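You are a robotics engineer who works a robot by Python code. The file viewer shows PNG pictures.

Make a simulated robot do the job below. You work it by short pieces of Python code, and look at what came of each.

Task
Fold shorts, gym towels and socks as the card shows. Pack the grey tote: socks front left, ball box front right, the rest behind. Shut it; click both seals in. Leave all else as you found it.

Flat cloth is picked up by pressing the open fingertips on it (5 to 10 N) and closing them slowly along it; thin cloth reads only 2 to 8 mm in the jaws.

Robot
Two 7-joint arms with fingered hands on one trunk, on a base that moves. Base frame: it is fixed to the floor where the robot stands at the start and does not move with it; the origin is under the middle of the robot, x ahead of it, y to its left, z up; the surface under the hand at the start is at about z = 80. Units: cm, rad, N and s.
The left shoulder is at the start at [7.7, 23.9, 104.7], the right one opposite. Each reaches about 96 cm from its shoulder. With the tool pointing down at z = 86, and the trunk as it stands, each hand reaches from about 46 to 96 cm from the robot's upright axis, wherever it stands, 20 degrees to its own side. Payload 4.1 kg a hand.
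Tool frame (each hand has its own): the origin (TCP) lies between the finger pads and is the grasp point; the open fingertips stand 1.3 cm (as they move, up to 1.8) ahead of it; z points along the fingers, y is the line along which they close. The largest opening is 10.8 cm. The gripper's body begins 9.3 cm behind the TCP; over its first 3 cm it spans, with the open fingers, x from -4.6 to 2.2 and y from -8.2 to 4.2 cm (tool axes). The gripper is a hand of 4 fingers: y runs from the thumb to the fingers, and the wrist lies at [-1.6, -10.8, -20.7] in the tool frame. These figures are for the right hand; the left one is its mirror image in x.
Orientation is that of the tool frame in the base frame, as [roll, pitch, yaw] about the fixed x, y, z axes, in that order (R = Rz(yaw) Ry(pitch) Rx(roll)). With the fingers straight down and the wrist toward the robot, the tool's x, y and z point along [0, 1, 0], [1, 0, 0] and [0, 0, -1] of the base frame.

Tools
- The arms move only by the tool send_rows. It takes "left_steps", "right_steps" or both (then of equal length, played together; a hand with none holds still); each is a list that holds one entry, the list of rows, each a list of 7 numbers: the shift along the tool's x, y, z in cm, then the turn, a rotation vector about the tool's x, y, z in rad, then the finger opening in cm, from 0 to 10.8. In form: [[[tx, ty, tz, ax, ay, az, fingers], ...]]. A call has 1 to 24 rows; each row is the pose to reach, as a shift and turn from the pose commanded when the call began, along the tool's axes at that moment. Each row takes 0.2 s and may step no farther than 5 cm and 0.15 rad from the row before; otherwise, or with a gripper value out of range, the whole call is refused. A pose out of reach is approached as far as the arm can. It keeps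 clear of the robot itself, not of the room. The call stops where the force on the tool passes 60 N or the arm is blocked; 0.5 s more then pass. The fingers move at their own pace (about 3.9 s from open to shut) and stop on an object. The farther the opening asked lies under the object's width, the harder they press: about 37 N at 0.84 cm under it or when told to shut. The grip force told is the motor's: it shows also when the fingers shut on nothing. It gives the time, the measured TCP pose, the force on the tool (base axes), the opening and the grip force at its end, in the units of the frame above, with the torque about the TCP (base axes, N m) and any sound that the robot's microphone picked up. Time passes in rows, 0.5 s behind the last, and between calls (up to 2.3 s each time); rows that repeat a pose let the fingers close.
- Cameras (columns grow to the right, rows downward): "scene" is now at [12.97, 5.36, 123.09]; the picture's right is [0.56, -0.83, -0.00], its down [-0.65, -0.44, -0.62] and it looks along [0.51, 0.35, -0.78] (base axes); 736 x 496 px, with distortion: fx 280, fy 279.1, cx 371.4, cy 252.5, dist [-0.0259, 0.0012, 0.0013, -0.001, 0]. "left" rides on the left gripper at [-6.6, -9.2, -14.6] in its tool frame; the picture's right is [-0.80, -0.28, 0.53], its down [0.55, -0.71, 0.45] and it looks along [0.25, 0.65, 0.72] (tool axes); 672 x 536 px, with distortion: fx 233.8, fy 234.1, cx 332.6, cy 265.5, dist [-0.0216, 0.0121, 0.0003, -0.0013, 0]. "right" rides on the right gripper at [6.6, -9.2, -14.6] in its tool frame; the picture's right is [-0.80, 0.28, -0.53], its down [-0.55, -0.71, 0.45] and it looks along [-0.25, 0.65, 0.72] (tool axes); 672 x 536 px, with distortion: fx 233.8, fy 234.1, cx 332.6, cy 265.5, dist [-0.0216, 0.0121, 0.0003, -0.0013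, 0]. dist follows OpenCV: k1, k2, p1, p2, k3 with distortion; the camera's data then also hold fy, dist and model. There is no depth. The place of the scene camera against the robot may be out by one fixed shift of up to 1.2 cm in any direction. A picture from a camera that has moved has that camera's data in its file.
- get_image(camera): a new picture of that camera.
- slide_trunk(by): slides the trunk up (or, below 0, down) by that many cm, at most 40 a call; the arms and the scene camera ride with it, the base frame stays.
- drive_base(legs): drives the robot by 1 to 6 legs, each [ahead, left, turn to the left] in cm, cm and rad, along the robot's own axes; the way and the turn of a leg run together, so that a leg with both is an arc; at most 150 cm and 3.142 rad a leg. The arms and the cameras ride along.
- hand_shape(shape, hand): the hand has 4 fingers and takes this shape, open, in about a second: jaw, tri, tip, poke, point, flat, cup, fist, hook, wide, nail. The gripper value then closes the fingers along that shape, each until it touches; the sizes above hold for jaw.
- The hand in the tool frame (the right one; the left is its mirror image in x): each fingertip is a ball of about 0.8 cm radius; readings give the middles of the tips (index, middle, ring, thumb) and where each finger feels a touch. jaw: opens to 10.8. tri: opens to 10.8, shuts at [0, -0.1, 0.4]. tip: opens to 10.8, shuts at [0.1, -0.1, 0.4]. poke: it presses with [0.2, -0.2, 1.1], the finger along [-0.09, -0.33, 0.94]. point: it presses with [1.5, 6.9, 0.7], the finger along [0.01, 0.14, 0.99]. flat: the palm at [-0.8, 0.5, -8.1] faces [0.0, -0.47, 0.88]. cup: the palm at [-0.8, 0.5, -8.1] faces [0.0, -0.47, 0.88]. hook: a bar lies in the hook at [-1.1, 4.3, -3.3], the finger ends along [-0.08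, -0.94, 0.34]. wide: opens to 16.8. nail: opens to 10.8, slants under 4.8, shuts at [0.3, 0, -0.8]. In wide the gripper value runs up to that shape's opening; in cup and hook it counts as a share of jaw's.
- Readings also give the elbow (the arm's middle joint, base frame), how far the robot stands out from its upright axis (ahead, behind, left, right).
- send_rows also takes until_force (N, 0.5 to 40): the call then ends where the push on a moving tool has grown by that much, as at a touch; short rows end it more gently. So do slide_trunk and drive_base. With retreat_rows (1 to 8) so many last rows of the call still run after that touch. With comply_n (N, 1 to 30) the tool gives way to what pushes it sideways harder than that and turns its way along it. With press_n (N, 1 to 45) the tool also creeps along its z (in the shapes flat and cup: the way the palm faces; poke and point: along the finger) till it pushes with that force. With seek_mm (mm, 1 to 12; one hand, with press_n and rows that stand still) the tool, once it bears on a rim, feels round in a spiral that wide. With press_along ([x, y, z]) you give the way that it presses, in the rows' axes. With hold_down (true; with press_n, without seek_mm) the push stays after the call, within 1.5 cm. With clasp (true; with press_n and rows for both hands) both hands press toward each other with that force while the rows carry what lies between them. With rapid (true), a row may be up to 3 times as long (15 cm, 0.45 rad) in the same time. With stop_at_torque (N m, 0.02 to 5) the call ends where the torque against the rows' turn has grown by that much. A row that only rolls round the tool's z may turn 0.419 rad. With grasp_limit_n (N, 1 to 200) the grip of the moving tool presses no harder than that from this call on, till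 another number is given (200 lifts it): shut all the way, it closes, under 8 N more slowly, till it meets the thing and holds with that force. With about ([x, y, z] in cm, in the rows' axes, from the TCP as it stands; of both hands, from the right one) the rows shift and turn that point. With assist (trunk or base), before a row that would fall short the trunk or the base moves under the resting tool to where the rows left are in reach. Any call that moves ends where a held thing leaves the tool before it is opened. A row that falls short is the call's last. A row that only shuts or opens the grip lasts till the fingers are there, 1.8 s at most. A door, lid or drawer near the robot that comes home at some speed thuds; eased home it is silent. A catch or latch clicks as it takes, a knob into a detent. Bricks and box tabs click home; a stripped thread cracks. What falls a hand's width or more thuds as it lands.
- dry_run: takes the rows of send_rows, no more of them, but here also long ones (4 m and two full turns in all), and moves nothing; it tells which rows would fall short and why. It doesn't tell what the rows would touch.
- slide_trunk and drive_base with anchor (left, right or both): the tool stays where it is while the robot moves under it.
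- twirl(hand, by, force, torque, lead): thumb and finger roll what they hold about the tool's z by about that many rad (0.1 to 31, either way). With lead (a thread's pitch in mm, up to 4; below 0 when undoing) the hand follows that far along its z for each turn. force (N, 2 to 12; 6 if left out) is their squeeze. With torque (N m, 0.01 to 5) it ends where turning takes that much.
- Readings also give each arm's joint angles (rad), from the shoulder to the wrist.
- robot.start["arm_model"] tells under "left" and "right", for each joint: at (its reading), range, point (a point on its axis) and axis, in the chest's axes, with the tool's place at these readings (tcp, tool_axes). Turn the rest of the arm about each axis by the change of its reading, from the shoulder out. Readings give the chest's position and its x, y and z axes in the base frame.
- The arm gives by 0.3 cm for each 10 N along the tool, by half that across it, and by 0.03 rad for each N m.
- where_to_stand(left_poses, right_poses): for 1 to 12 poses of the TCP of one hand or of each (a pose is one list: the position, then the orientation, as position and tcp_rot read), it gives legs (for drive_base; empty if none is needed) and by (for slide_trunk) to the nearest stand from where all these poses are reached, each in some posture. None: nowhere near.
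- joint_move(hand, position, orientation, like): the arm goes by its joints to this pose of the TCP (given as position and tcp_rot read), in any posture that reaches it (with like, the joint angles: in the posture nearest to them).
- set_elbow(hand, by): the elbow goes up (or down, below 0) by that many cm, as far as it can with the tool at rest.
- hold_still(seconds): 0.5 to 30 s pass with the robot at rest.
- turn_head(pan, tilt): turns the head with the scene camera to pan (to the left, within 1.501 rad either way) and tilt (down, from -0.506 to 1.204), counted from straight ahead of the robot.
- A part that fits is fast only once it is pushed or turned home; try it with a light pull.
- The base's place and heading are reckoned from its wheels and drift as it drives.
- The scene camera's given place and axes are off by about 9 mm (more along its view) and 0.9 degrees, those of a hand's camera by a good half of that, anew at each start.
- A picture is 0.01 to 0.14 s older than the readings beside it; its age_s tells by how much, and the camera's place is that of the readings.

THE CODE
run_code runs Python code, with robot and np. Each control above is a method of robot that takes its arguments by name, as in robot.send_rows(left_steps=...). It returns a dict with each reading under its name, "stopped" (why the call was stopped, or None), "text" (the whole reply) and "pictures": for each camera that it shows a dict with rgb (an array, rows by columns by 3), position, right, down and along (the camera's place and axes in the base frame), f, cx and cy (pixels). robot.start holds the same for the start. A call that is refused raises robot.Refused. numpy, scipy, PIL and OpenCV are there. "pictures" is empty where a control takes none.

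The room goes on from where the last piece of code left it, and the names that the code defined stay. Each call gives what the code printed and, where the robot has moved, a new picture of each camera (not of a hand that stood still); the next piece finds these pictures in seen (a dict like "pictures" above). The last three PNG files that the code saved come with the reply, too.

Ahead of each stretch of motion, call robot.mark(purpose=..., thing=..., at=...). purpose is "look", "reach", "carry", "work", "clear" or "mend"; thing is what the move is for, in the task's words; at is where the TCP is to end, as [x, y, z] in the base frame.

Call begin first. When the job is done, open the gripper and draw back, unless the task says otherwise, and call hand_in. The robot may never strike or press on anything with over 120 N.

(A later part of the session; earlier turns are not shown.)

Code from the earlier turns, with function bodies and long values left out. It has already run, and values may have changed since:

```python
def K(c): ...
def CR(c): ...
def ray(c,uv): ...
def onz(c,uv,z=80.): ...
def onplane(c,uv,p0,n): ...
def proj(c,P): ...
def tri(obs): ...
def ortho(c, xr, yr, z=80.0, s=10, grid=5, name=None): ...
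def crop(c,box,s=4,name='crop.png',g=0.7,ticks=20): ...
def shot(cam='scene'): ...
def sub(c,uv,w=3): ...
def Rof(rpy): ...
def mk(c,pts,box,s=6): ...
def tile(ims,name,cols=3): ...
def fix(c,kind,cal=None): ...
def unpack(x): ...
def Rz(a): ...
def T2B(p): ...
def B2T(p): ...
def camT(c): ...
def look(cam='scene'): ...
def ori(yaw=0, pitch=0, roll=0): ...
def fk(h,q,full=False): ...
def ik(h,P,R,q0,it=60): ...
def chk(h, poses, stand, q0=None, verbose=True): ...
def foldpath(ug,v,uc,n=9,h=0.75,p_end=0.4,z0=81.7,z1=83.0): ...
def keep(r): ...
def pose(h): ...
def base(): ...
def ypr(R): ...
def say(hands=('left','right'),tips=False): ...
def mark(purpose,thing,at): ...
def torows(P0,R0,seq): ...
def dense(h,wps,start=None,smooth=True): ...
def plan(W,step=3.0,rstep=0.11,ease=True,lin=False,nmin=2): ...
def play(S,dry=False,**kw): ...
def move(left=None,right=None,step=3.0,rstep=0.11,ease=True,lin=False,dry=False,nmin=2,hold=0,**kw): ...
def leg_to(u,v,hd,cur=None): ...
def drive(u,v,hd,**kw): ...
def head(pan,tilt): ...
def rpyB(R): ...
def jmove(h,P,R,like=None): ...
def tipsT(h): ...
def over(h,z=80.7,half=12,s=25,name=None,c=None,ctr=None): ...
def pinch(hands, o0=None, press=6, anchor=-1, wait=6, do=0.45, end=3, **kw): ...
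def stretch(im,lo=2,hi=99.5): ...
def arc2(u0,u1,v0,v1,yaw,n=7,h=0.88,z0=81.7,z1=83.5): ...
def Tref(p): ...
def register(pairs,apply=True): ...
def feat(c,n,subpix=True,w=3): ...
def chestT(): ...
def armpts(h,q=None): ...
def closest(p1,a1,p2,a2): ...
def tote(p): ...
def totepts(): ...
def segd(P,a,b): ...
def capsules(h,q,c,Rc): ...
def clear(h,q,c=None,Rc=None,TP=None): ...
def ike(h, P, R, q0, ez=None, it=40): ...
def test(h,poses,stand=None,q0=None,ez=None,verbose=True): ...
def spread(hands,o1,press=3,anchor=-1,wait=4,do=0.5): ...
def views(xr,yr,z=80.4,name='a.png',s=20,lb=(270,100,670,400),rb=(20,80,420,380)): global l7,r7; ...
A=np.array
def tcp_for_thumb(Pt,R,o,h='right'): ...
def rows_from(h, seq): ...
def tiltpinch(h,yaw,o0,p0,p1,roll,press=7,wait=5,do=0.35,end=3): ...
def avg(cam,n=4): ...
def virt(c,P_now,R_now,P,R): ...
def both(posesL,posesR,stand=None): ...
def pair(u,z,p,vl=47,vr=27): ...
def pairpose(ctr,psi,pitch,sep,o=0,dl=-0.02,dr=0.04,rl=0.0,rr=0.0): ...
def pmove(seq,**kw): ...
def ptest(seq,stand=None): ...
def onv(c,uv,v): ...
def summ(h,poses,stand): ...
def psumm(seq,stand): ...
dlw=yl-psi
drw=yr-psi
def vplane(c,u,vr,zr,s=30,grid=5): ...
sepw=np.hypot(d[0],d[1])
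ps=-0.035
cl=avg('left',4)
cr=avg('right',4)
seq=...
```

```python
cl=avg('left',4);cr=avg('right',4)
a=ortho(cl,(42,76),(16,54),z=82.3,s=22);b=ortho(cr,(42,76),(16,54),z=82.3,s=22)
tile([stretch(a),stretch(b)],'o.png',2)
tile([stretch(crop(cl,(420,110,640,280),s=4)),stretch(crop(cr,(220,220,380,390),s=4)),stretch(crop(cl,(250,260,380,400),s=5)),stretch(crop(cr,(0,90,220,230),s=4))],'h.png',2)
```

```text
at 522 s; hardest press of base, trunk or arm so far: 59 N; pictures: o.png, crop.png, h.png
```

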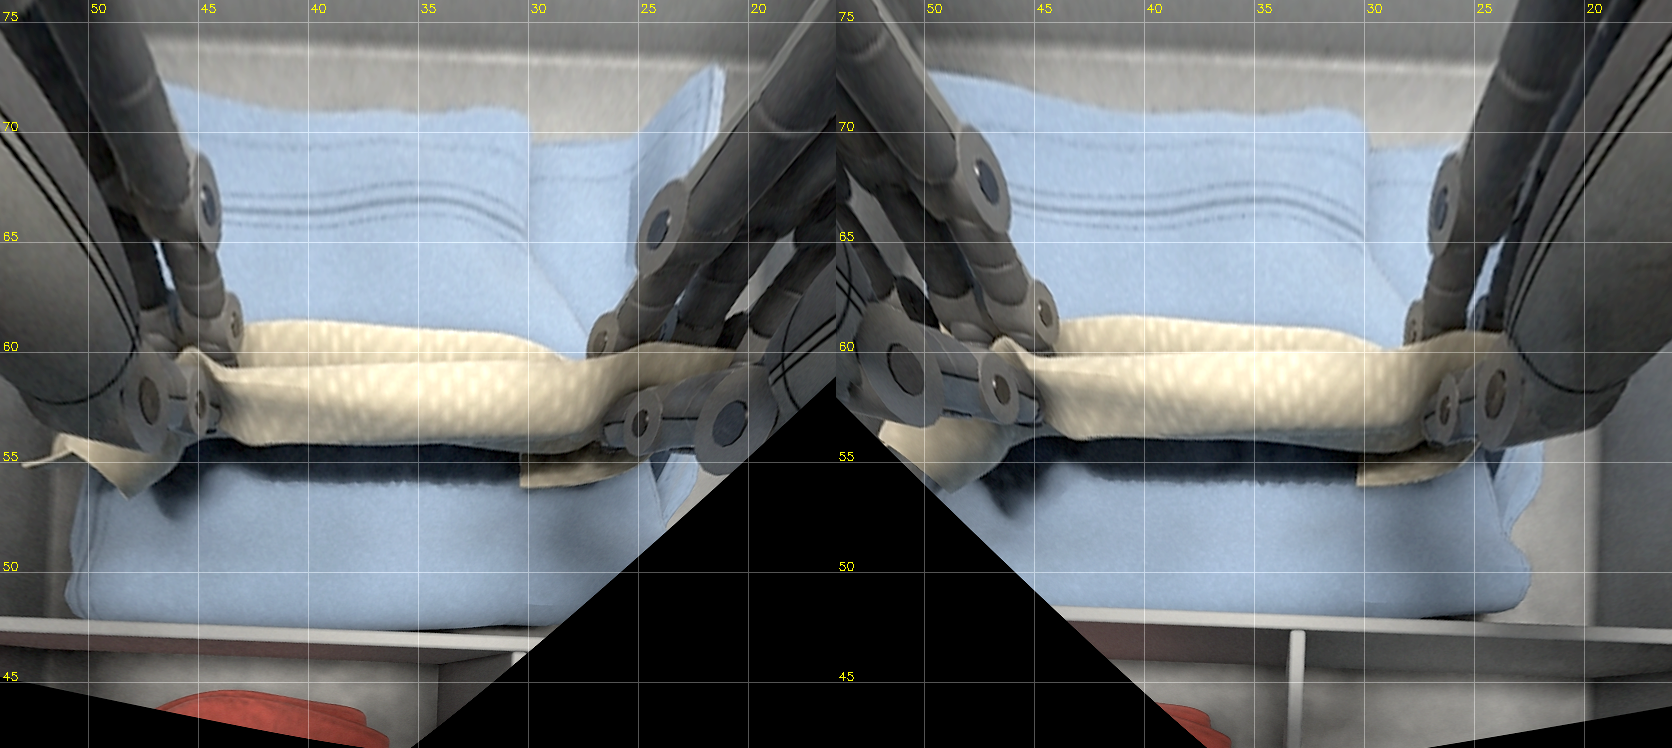

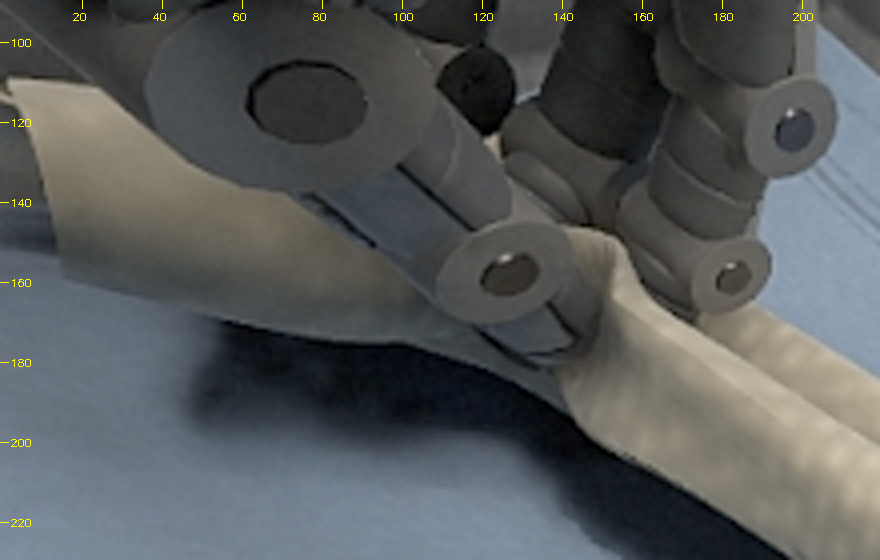

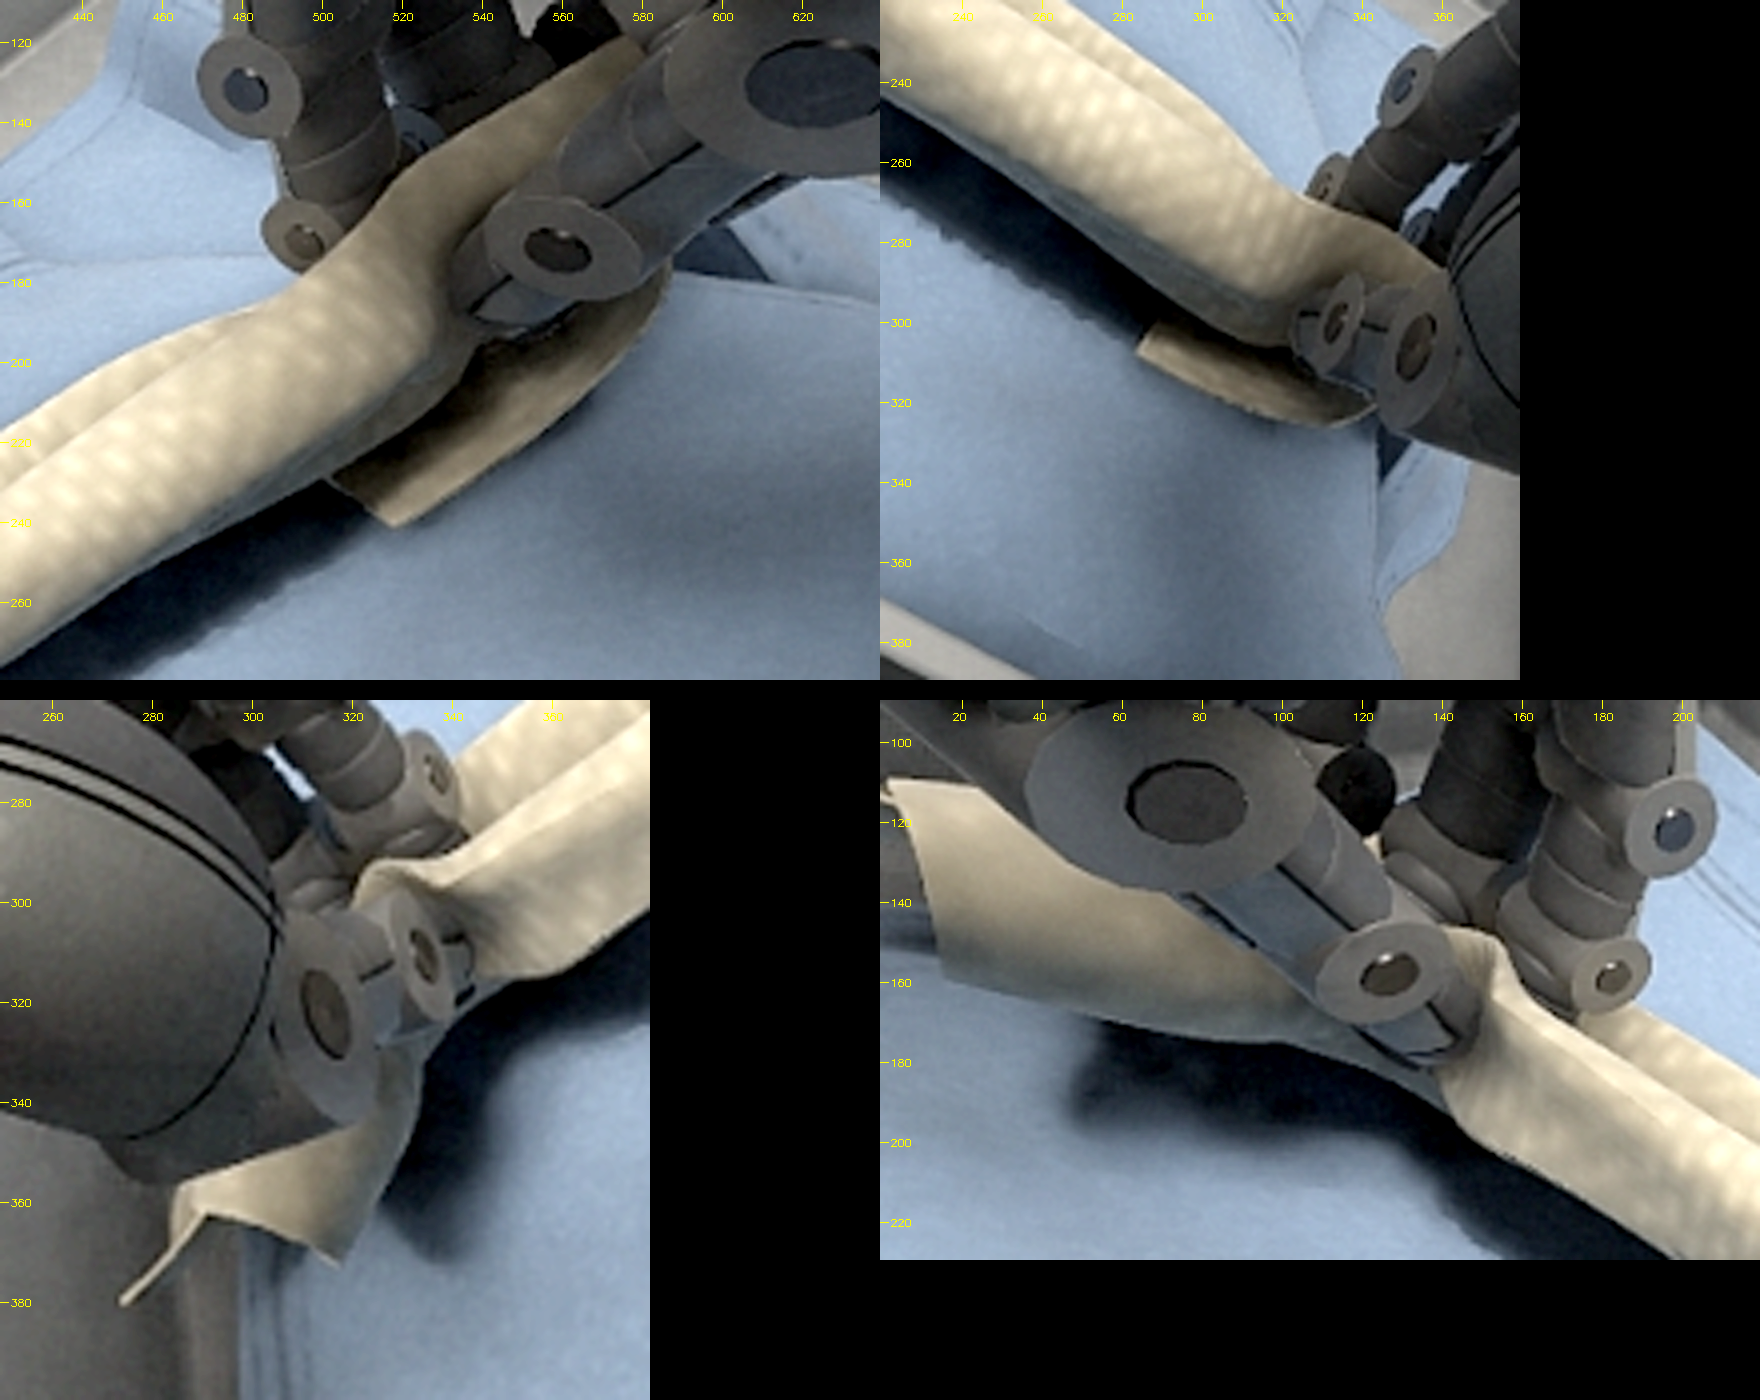

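```python
PL,RL=pose('left');PR,RR=pose('right')
L1=(A([56.3,43.8,87.0]),ori(-0.03,0.1,0),0);R1=(A([56.3,27.6,88.8]),ori(0.3,0.16,0),0)
test('left',[L1[:2]]);test('right',[R1[:2]])
mark('mend','white gym towel',R1[0])
res=move(left=[L1],right=[R1],step=1.0,rstep=0.07)
say()
```

```text
left [56.3 43.8 87. ] err 0.0 margin 0.82 j3 elbow [ 23.  73. 109.] clear palm 3.9 fore 3.9
right [56.3 27.6 88.8] err 0.0 margin 0.81 j3 elbow [ 24.  -6. 110.] clear fore 4.4 fore 4.4
t 524.0 stopped None base [ -6.92  34.08  -0.01 136.27]
  left [56.27 43.79 86.99] ypr [-0.03  0.09 -0.  ] open 0.31 grip 37.0 F [-0.  -2.2 -0.5] q [ 0.56  0.56 -1.12  1.7   0.02 -1.18  1.31] elb [ 23.  73. 109.]
  right [56.25 27.58 88.82] ypr [ 0.3   0.16 -0.  ] open 0.26 grip 37.0 F [0.3 1.  0. ] q [ 0.63  0.56 -1.19  1.71  0.05 -0.99  1.16] elb [ 24.  -6. 110.]
  >> left joints allow a turn about the tool's z of: [1.222, -0.698]
  >> right joints allow a turn about the tool's z of: [0.873, -6.109]
  >> hardest press of base, trunk or arm so far: 59 N
  >> stops so far: 2
at 524 s; hardest press of base, trunk or arm so far: 59 N; pictures: scene, right, left
```

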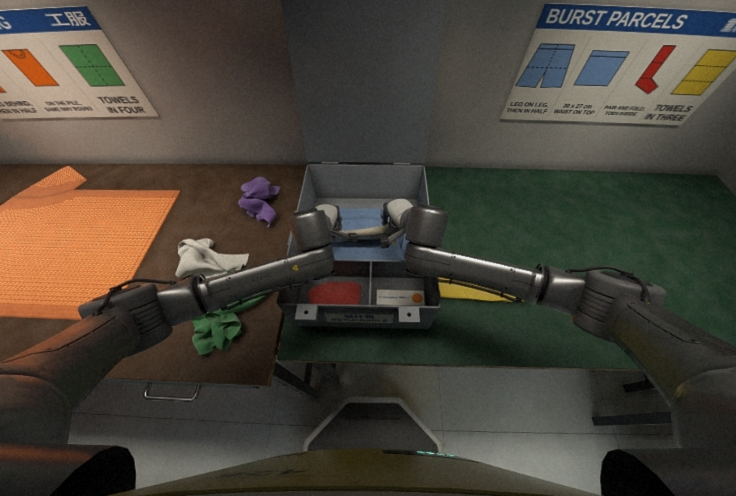

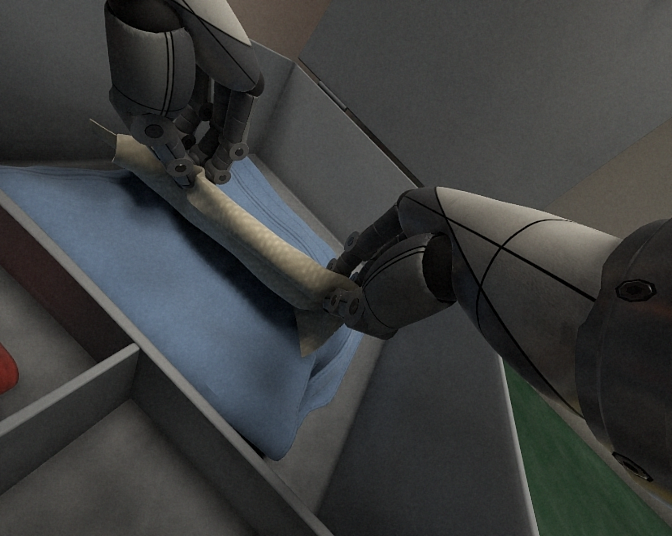

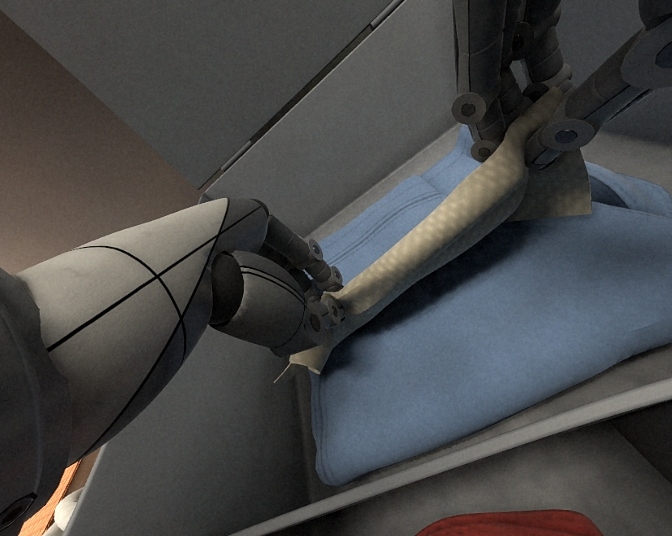

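```python
cl=avg('left',4);cr=avg('right',4)
print(tri([(cl,(592,214)),(cr,(301,357))]))
tile([stretch(crop(cl,(420,50,640,280),s=4)),stretch(crop(cr,(180,190,400,420),s=4))],'h.png',2)
```

```text
(array([54.33, 26.26, 83.58]), [0.0389561059863855, 0.038956105986371045])
at 524 s; hardest press of base, trunk or arm so far: 59 N; pictures: crop.png, h.png
```

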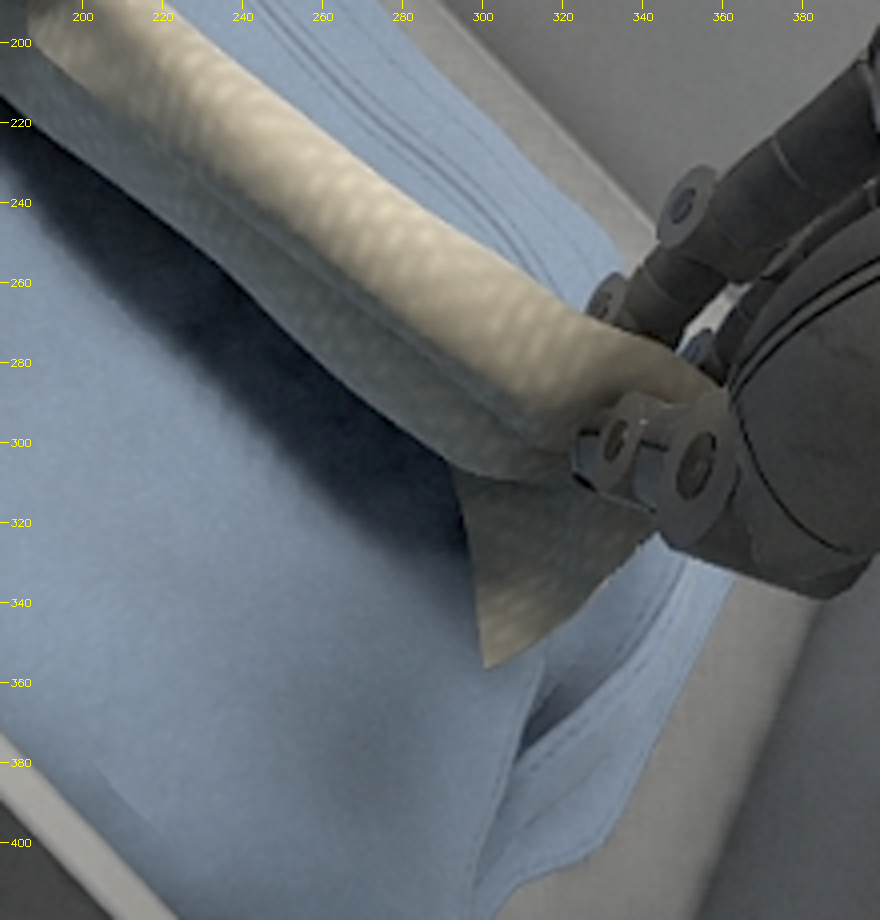

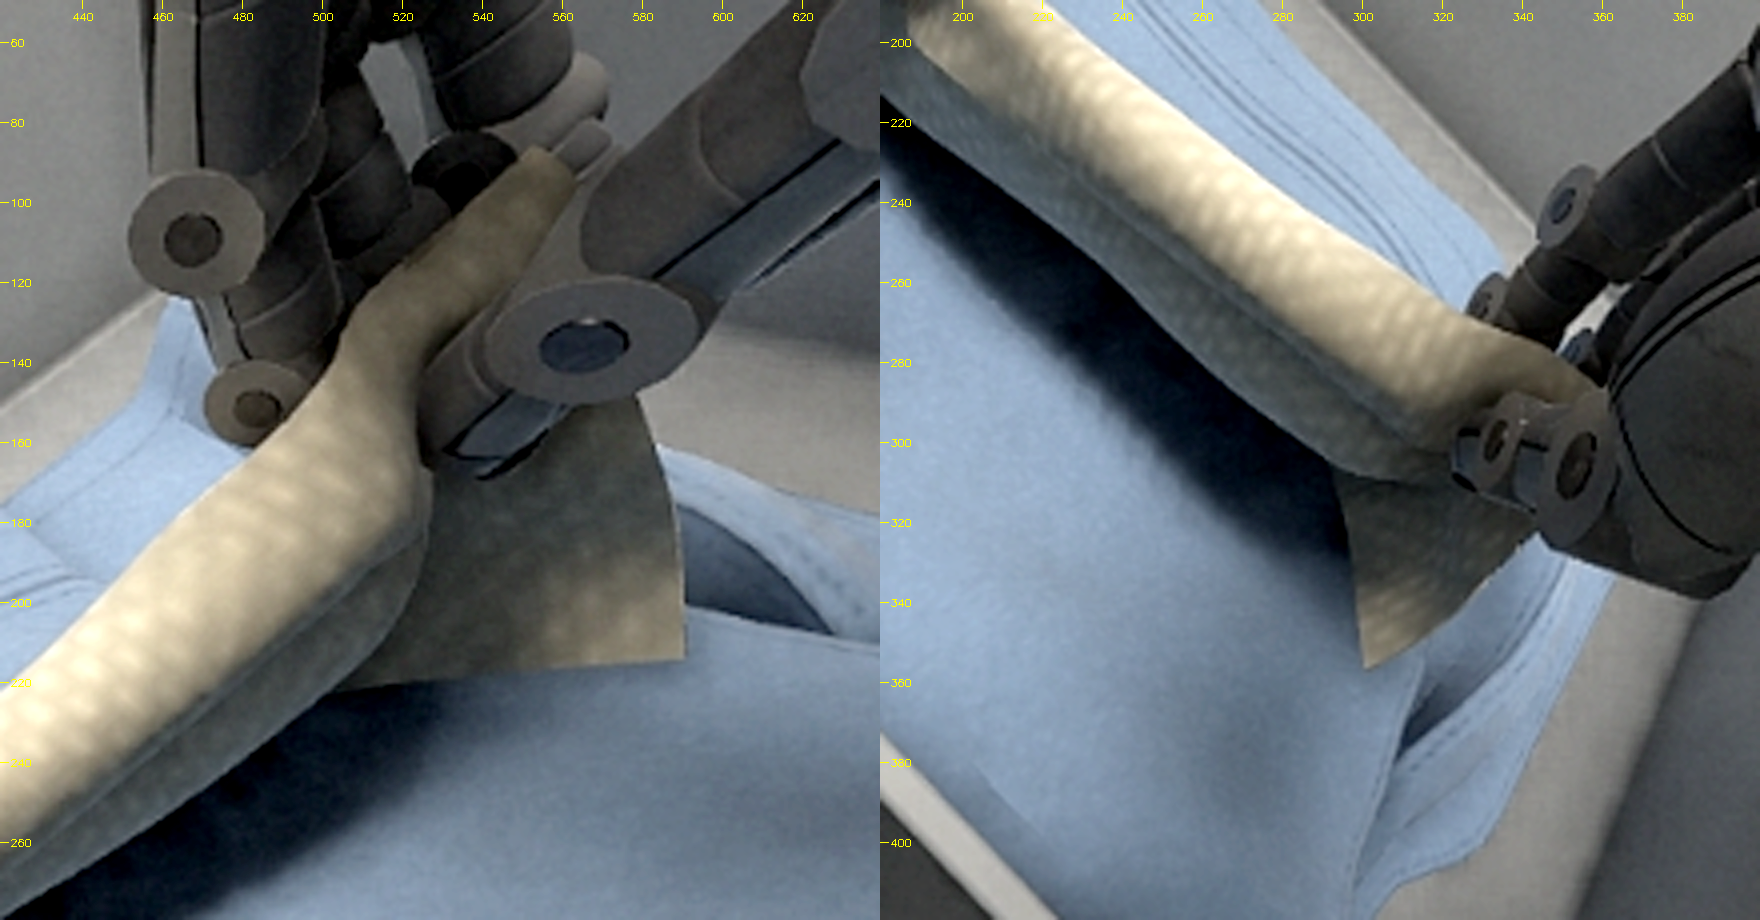

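```python
Ls=[(A([56.1,43.8,86.6]),ori(-0.03,0.1,0),0),(A([54.8,44.0,86.0]),ori(-0.03,0.08,0),0)]
Rs=[(A([56.1,27.7,87.4]),ori(0.35,0.18,0),0),(A([53.0,29.2,87.0]),ori(0.45,0.2,0),0)]
test('left',[x[:2] for x in Ls]);test('right',[x[:2] for x in Rs])
```

```text
left [56.1 43.8 86.6] err 0.0 margin 0.83 j3 elbow [ 23.  73. 109.] clear fore 3.6 fore 3.6
left [54.8 44.  86. ] err 0.0 margin 0.81 j3 elbow [ 23.  73. 108.] clear fore 3.4 fore 3.4
right [56.1 27.7 87.4] err 0.0 margin 0.85 j3 elbow [ 24.  -6. 110.] clear fore 2.7 fore 2.7
right [53.  29.2 87. ] err 0.0 margin 0.79 j3 elbow [ 22.  -7. 109.] clear fore 1.9 fore 1.9
at 524 s; hardest press of base, trunk or arm so far: 59 N; pictures: none, as the robot has not moved
```

```python
Rs=[(A([56.1,27.7,87.4]),ori(0.35,0.16,0),0),(A([53.0,29.2,87.0]),ori(0.45,0.16,0),0)]
mark('mend','white gym towel',Rs[-1][0])
res=move(left=Ls,right=Rs,step=0.8,rstep=0.07,until_force=12)
say()
cl=look('left');cr=look('right')
tile([stretch(crop(cl,(420,50,640,280),s=4)),stretch(crop(cr,(180,190,400,420),s=4))],'h.png',2)
```

```text
t 527.0 stopped None base [ -6.92  34.08  -0.01 136.28]
  left [54.84 43.96 86.02] ypr [-0.02  0.08 -0.  ] open 0.31 grip 36.6 F [-0.8 -3.3  0.2] q [ 0.53  0.56 -1.12  1.72  0.   -1.19  1.32] elb [ 22.  73. 108.]
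  right [53.07 29.17 86.99] ypr [0.45 0.16 0.01] open 0.21 grip 37.3 F [0.7 0.3 1.5] q [ 0.61  0.59 -1.24  1.74  0.05 -0.87  1.1 ] elb [ 23.  -7. 110.]
  >> left joints allow a turn about the tool's z of: [6.283, -0.873]
  >> right joints allow a turn about the tool's z of: [1.047, -4.189]
  >> hardest press of base, trunk or arm so far: 59 N
  >> stops so far: 2
at 527 s; hardest press of base, trunk or arm so far: 59 N; pictures: scene, right, left, crop.png, h.png
```

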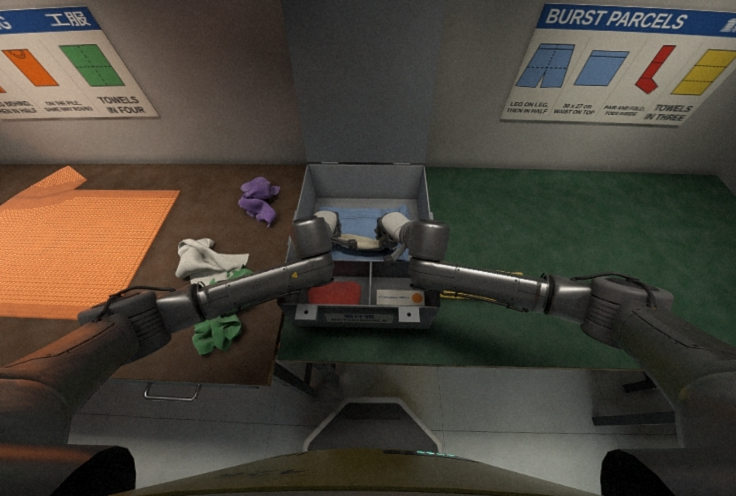

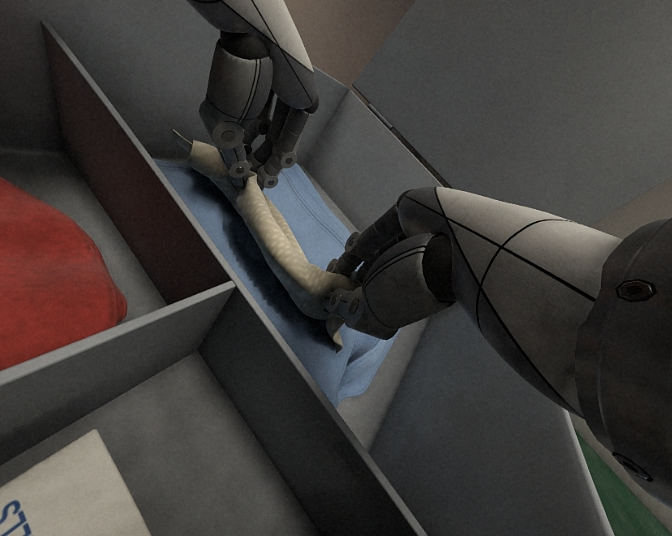

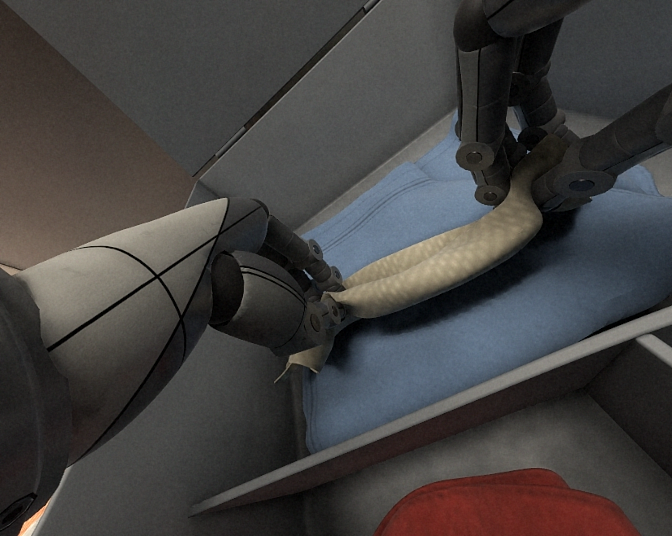

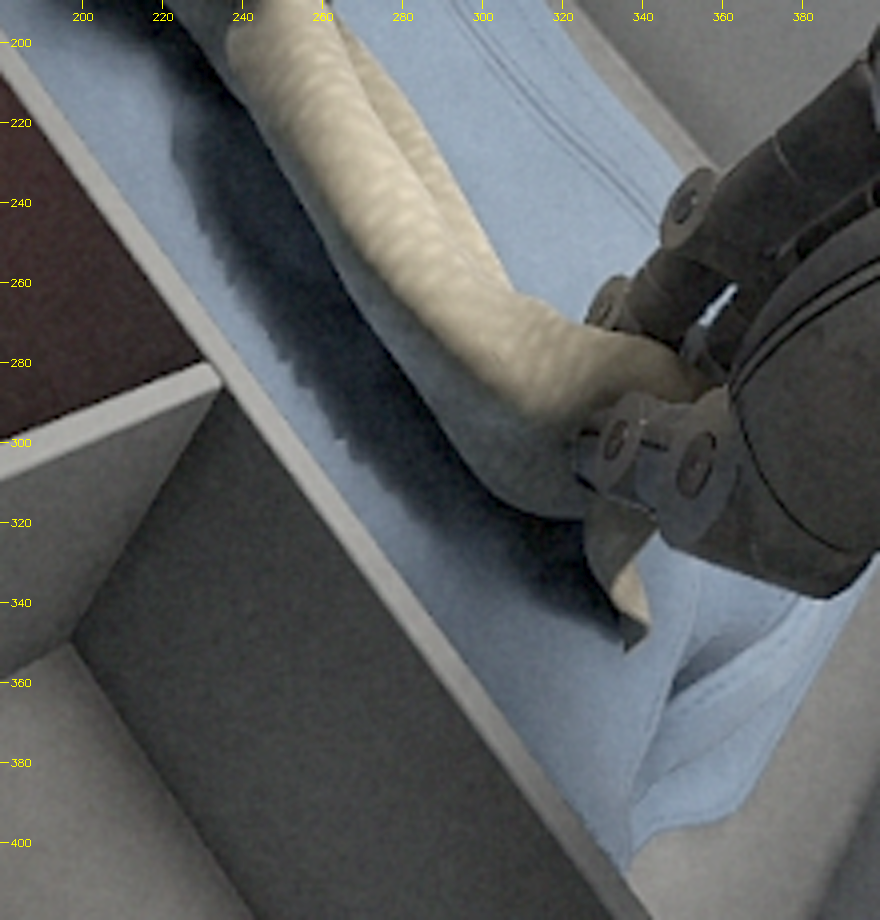

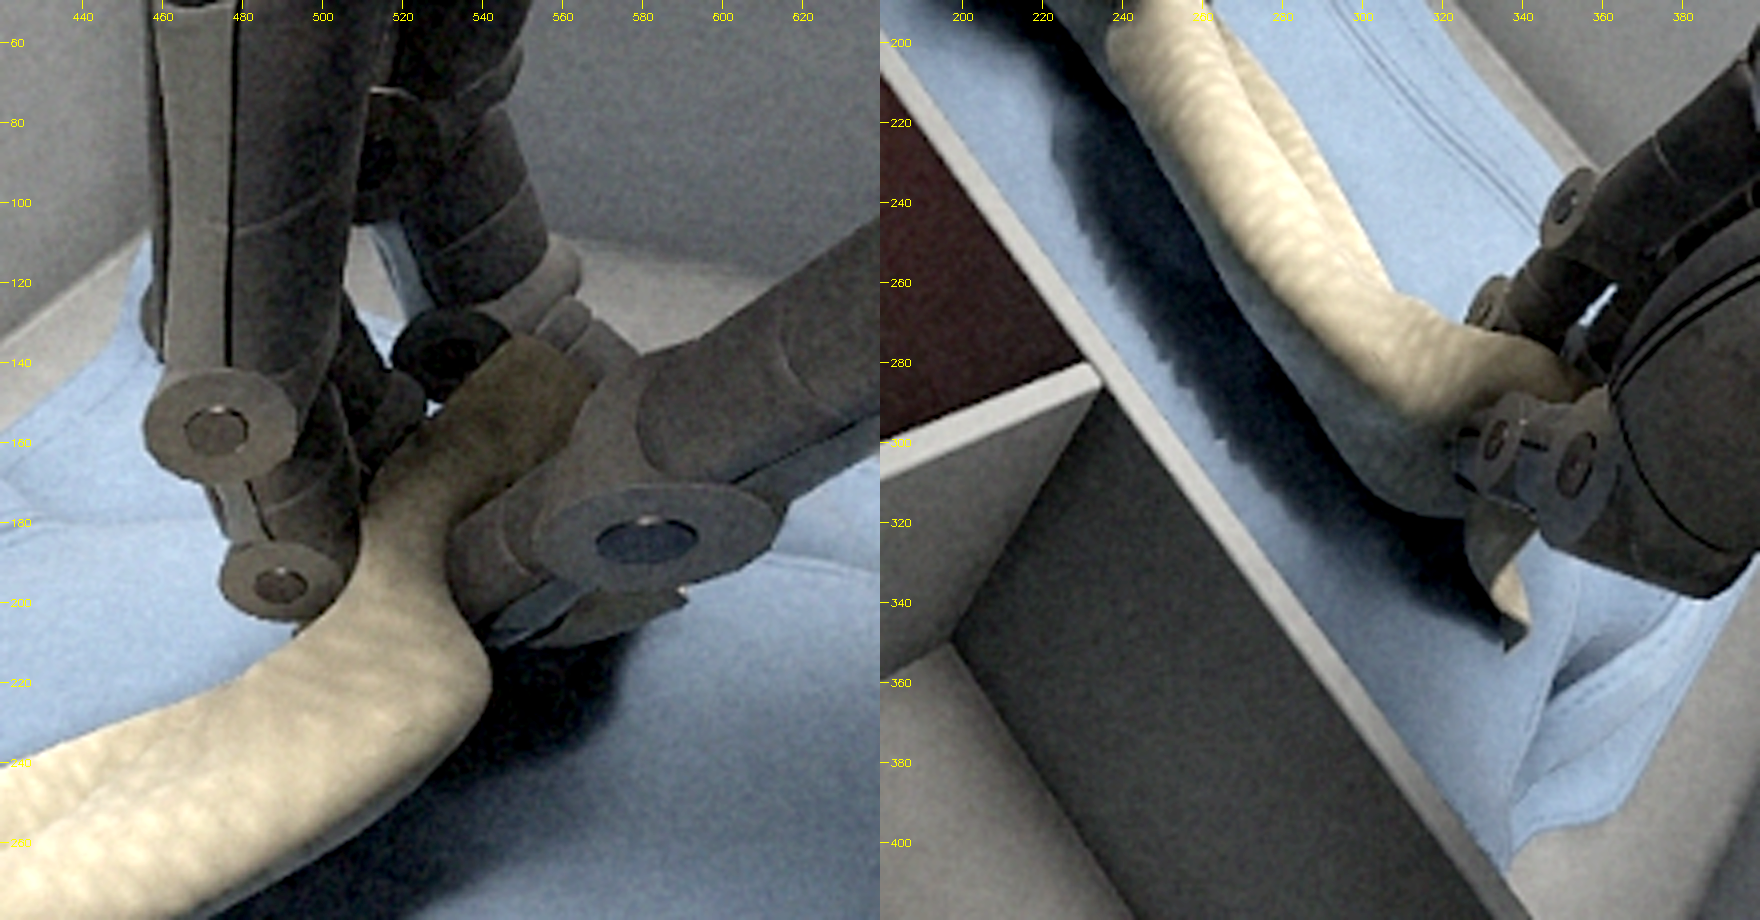

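```python
print(tri([(cl,(591,198)),(cr,(336,352))]))
PR,RR=pose('right')
mark('clear','white gym towel',PR)
res=move(right=[(A([53.0,29.0,86.8]),ori(0.42,0.15,0),1.5),(A([53.0,28.8,86.8]),ori(0.40,0.15,0),3.0)],step=0.8,rstep=0.07,nmin=3,hold=2)
say()
```

```text
(array([53.66, 25.9 , 83.02]), [0.05591370635030317, 0.05591370635031551])
t 529.2 stopped None base [ -6.92  34.08  -0.01 136.28]
  left [54.83 43.96 85.94] ypr [-0.02  0.08 -0.  ] open 0.31 grip 37.1 F [-0.6 -3.3  0.2] q [ 0.53  0.56 -1.12  1.71  0.   -1.19  1.32] elb [ 22.  73. 108.]
  right [52.97 28.87 86.73] ypr [ 0.4   0.15 -0.01] open 3.07 grip 0.0 F [-0.3  0.4  0.4] q [ 0.6   0.57 -1.24  1.74  0.03 -0.93  1.12] elb [ 23.  -7. 110.]
  >> left_mean force: [-0.19, -3.56, 0.23]
  >> right_mean force: [-0.55, 0.41, 0.64]
  >> right joints allow a turn about the tool's z of: [1.047, -4.189]
  >> hardest press of base, trunk or arm so far: 59 N
  >> stops so far: 2
at 529 s; hardest press of base, trunk or arm so far: 59 N; pictures: scene, right
```

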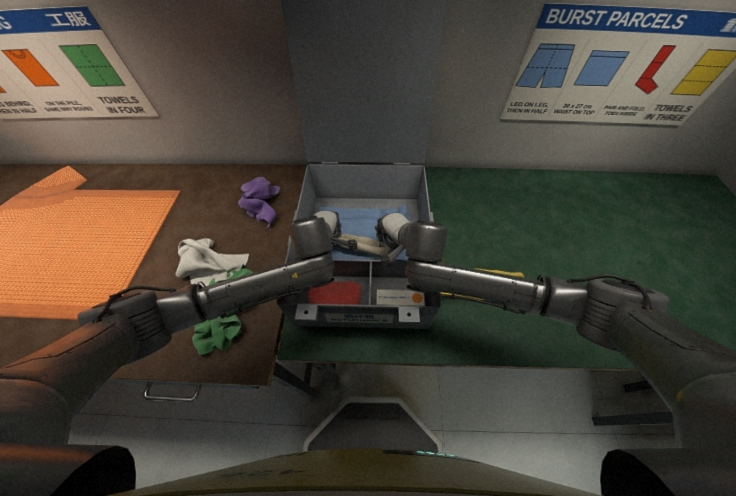

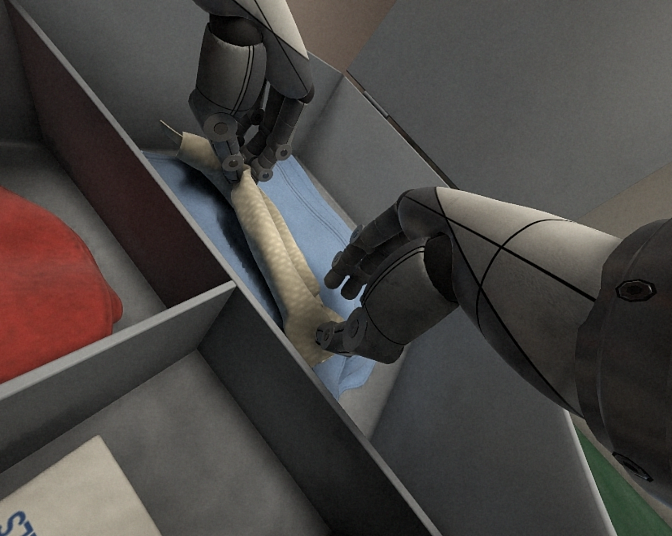

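```python
cl=avg('left',4);cr=avg('right',4)
a=ortho(cl,(42,76),(16,54),z=82.8,s=22);b=ortho(cr,(42,76),(16,54),z=82.8,s=22)
tile([stretch(a),stretch(b)],'o.png',2)
tile([stretch(crop(cl,(260,130,660,400),s=3))],'h.png',1)
```

```text
at 529 s; hardest press of base, trunk or arm so far: 59 N; pictures: o.png, crop.png, h.png
```

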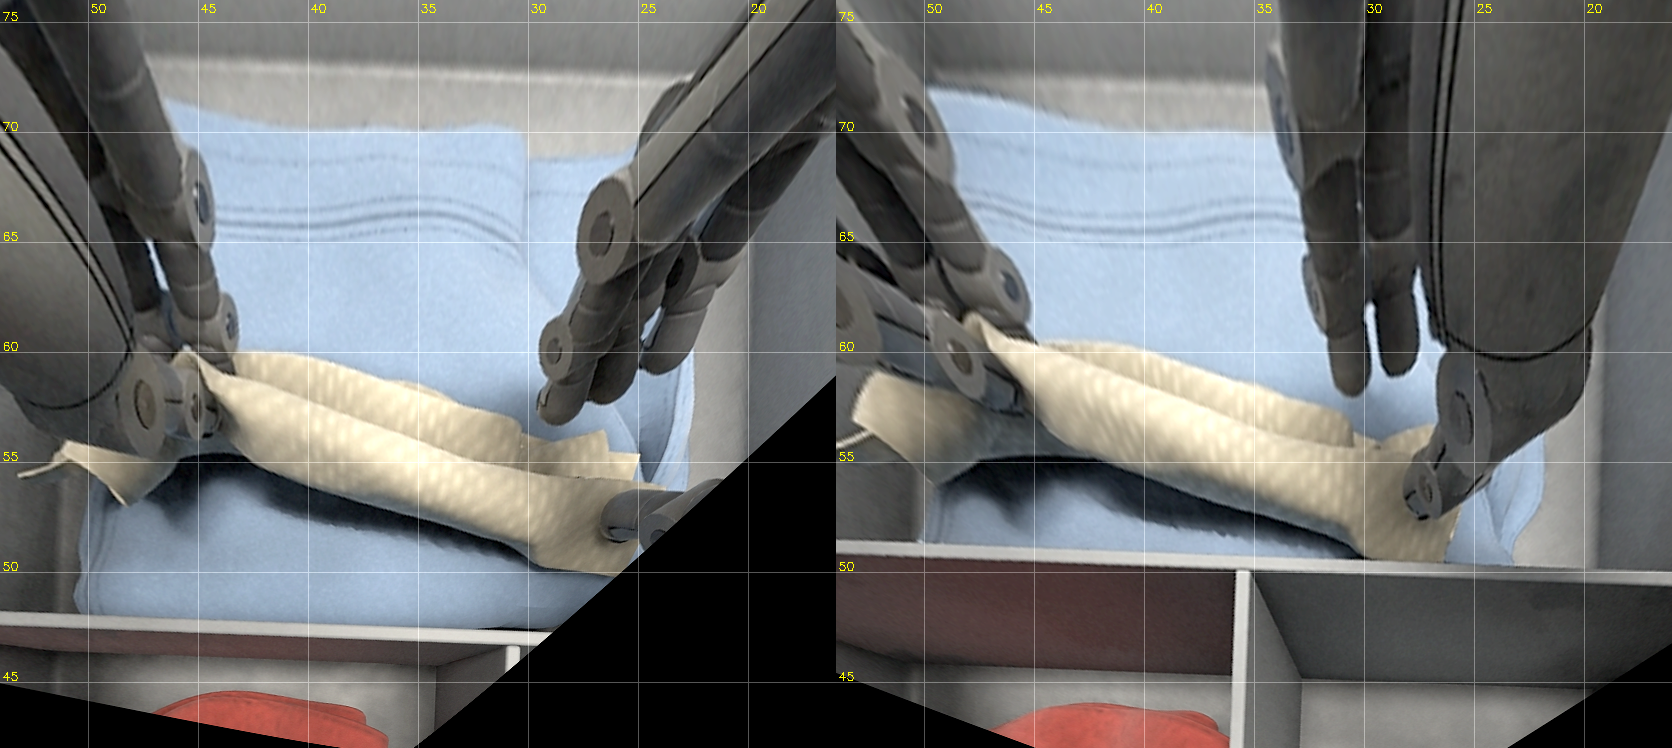

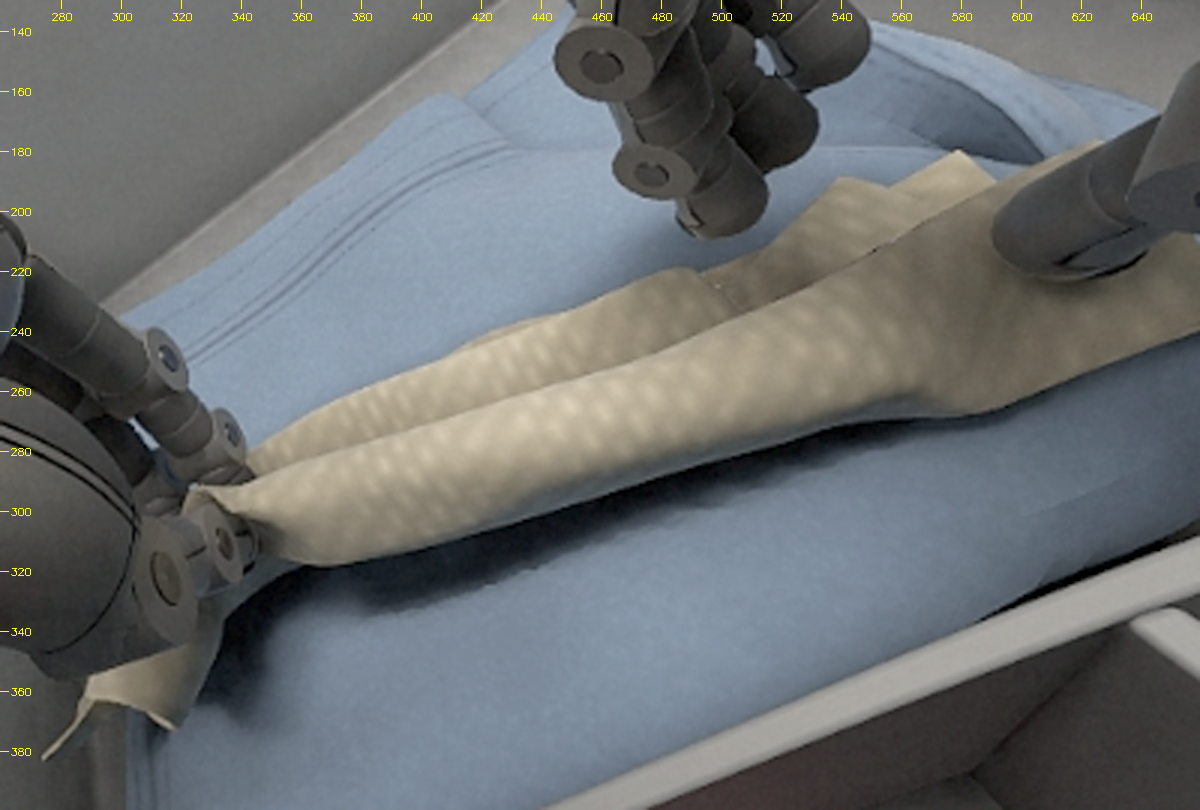

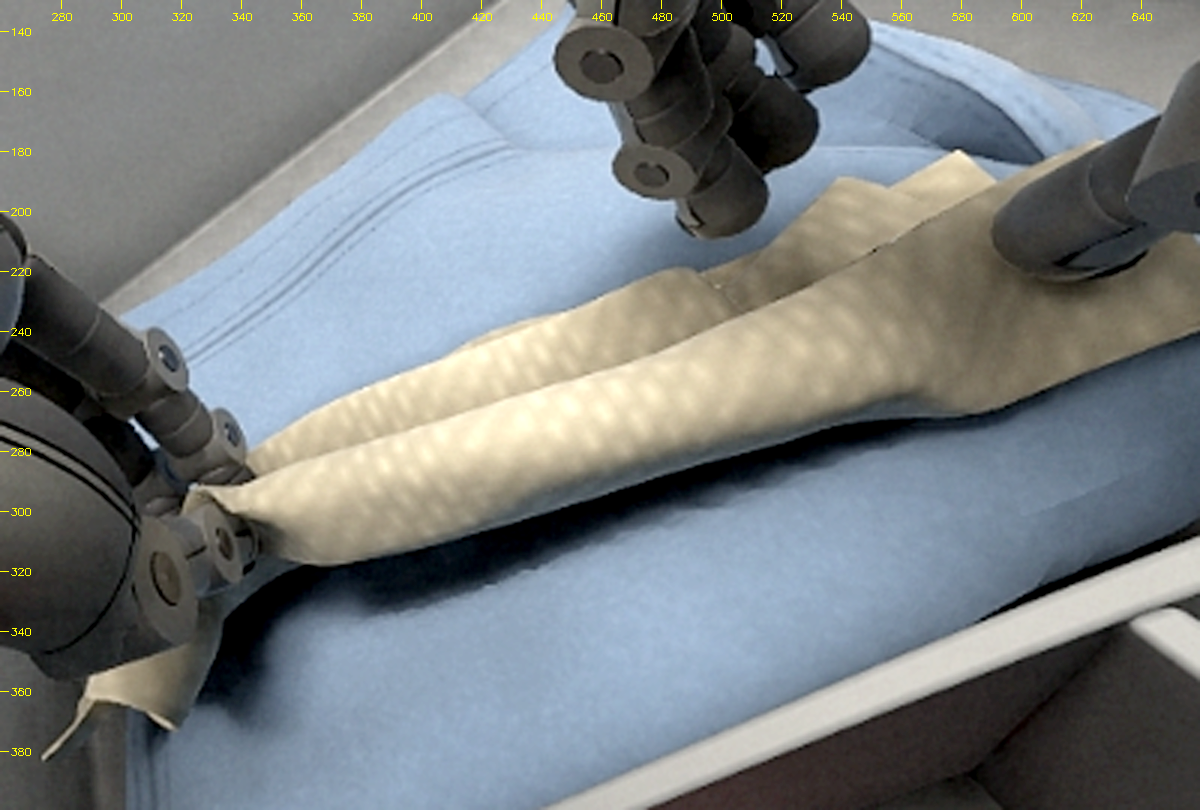

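```python
mark('clear','white gym towel',[55,36,101])
Ls=[(A([54.4,44.0,85.8]),ori(-0.02,0.07,0),1.5),(A([54.4,44.0,86.0]),ori(-0.02,0.07,0),3.0),(A([54.6,44.0,89]),ori(-0.02,0.07,0),3.4),(A([53.5,43.8,101]),ori(-0.02,0.05,0),4.8)]
Rs=[(A([53.2,28.8,87.5]),ori(0.40,0.14,0),3.0),(A([53.4,28.6,89]),ori(0.35,0.12,0),3.0),(A([53.6,28.2,92]),ori(0.25,0.1,0),3.4),(A([53.0,27.0,101]),ori(0.04,0.05,0),4.8)]
res=move(left=Ls[:2],right=Rs[:2],step=0.6,rstep=0.07,nmin=3,hold=1)
res=move(left=Ls[2:],right=Rs[2:],step=2.5)
say()
```

```text
t 533.2 stopped None base [ -6.92  34.08  -0.01 136.31]
  left [ 53.58  43.86 101.02] ypr [-0.02  0.05 -0.  ] open 4.68 grip 0.1 F [-0.7 -2.  -0.7] q [ 0.68  0.64 -1.    2.07  0.26 -1.55  1.26] elb [ 27.  75. 113.]
  right [ 53.09  27.03 101.03] ypr [0.04 0.05 0.  ] open 4.78 grip 0.0 F [0.1 1.1 0.4] q [ 0.75  0.57 -1.08  2.03  0.26 -1.56  1.3 ] elb [ 28.  -5. 114.]
  >> left joints allow a turn about the tool's z of: [4.363, -0.524]
  >> right joints allow a turn about the tool's z of: [0.524, -4.363]
  >> hardest press of base, trunk or arm so far: 59 N
  >> stops so far: 2
at 533 s; hardest press of base, trunk or arm so far: 59 N; pictures: scene, right, left
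```

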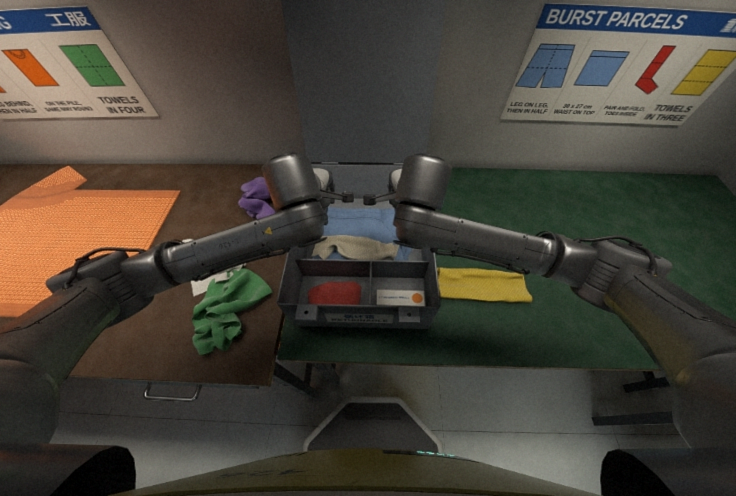

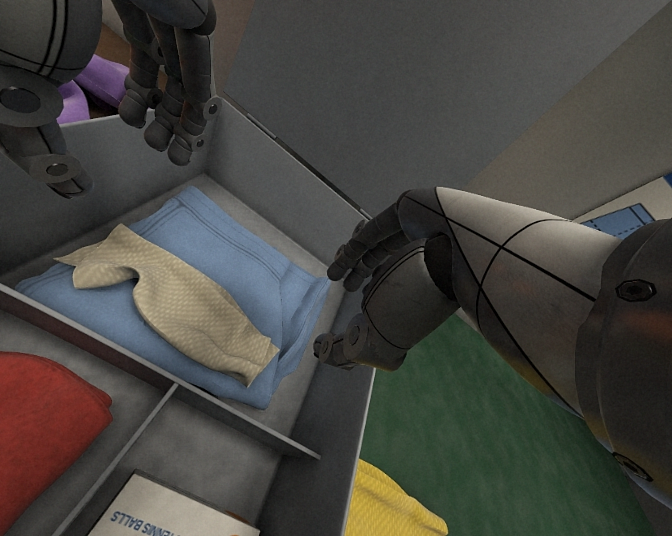

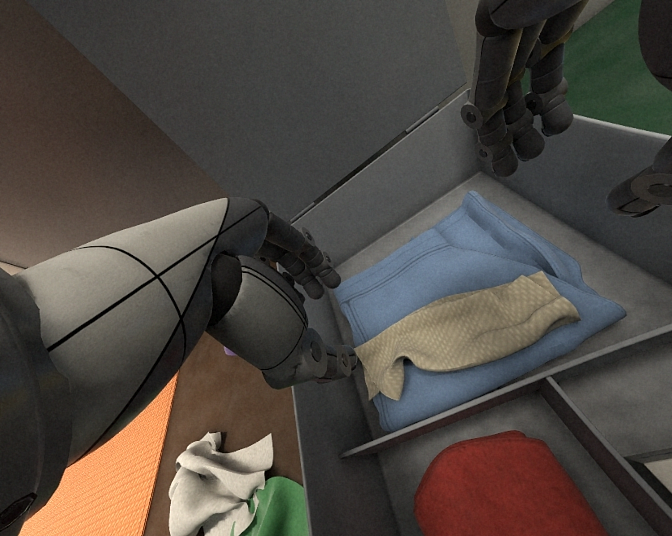

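```python
cl=avg('left',6);cr=avg('right',6)
a=ortho(cl,(44,66),(20,54),z=83.0,s=40);b=ortho(cr,(44,66),(20,54),z=83.0,s=40)
tile([stretch(a),stretch(b)],'o.png',1)
tile([stretch(crop(cl,(340,250,600,420),s=5)),stretch(crop(cr,(40,210,300,400),s=5))],'h.png',1)
```

```text
at 533 s; hardest press of base, trunk or arm so far: 59 N; pictures: o.png, crop.png, h.png
```

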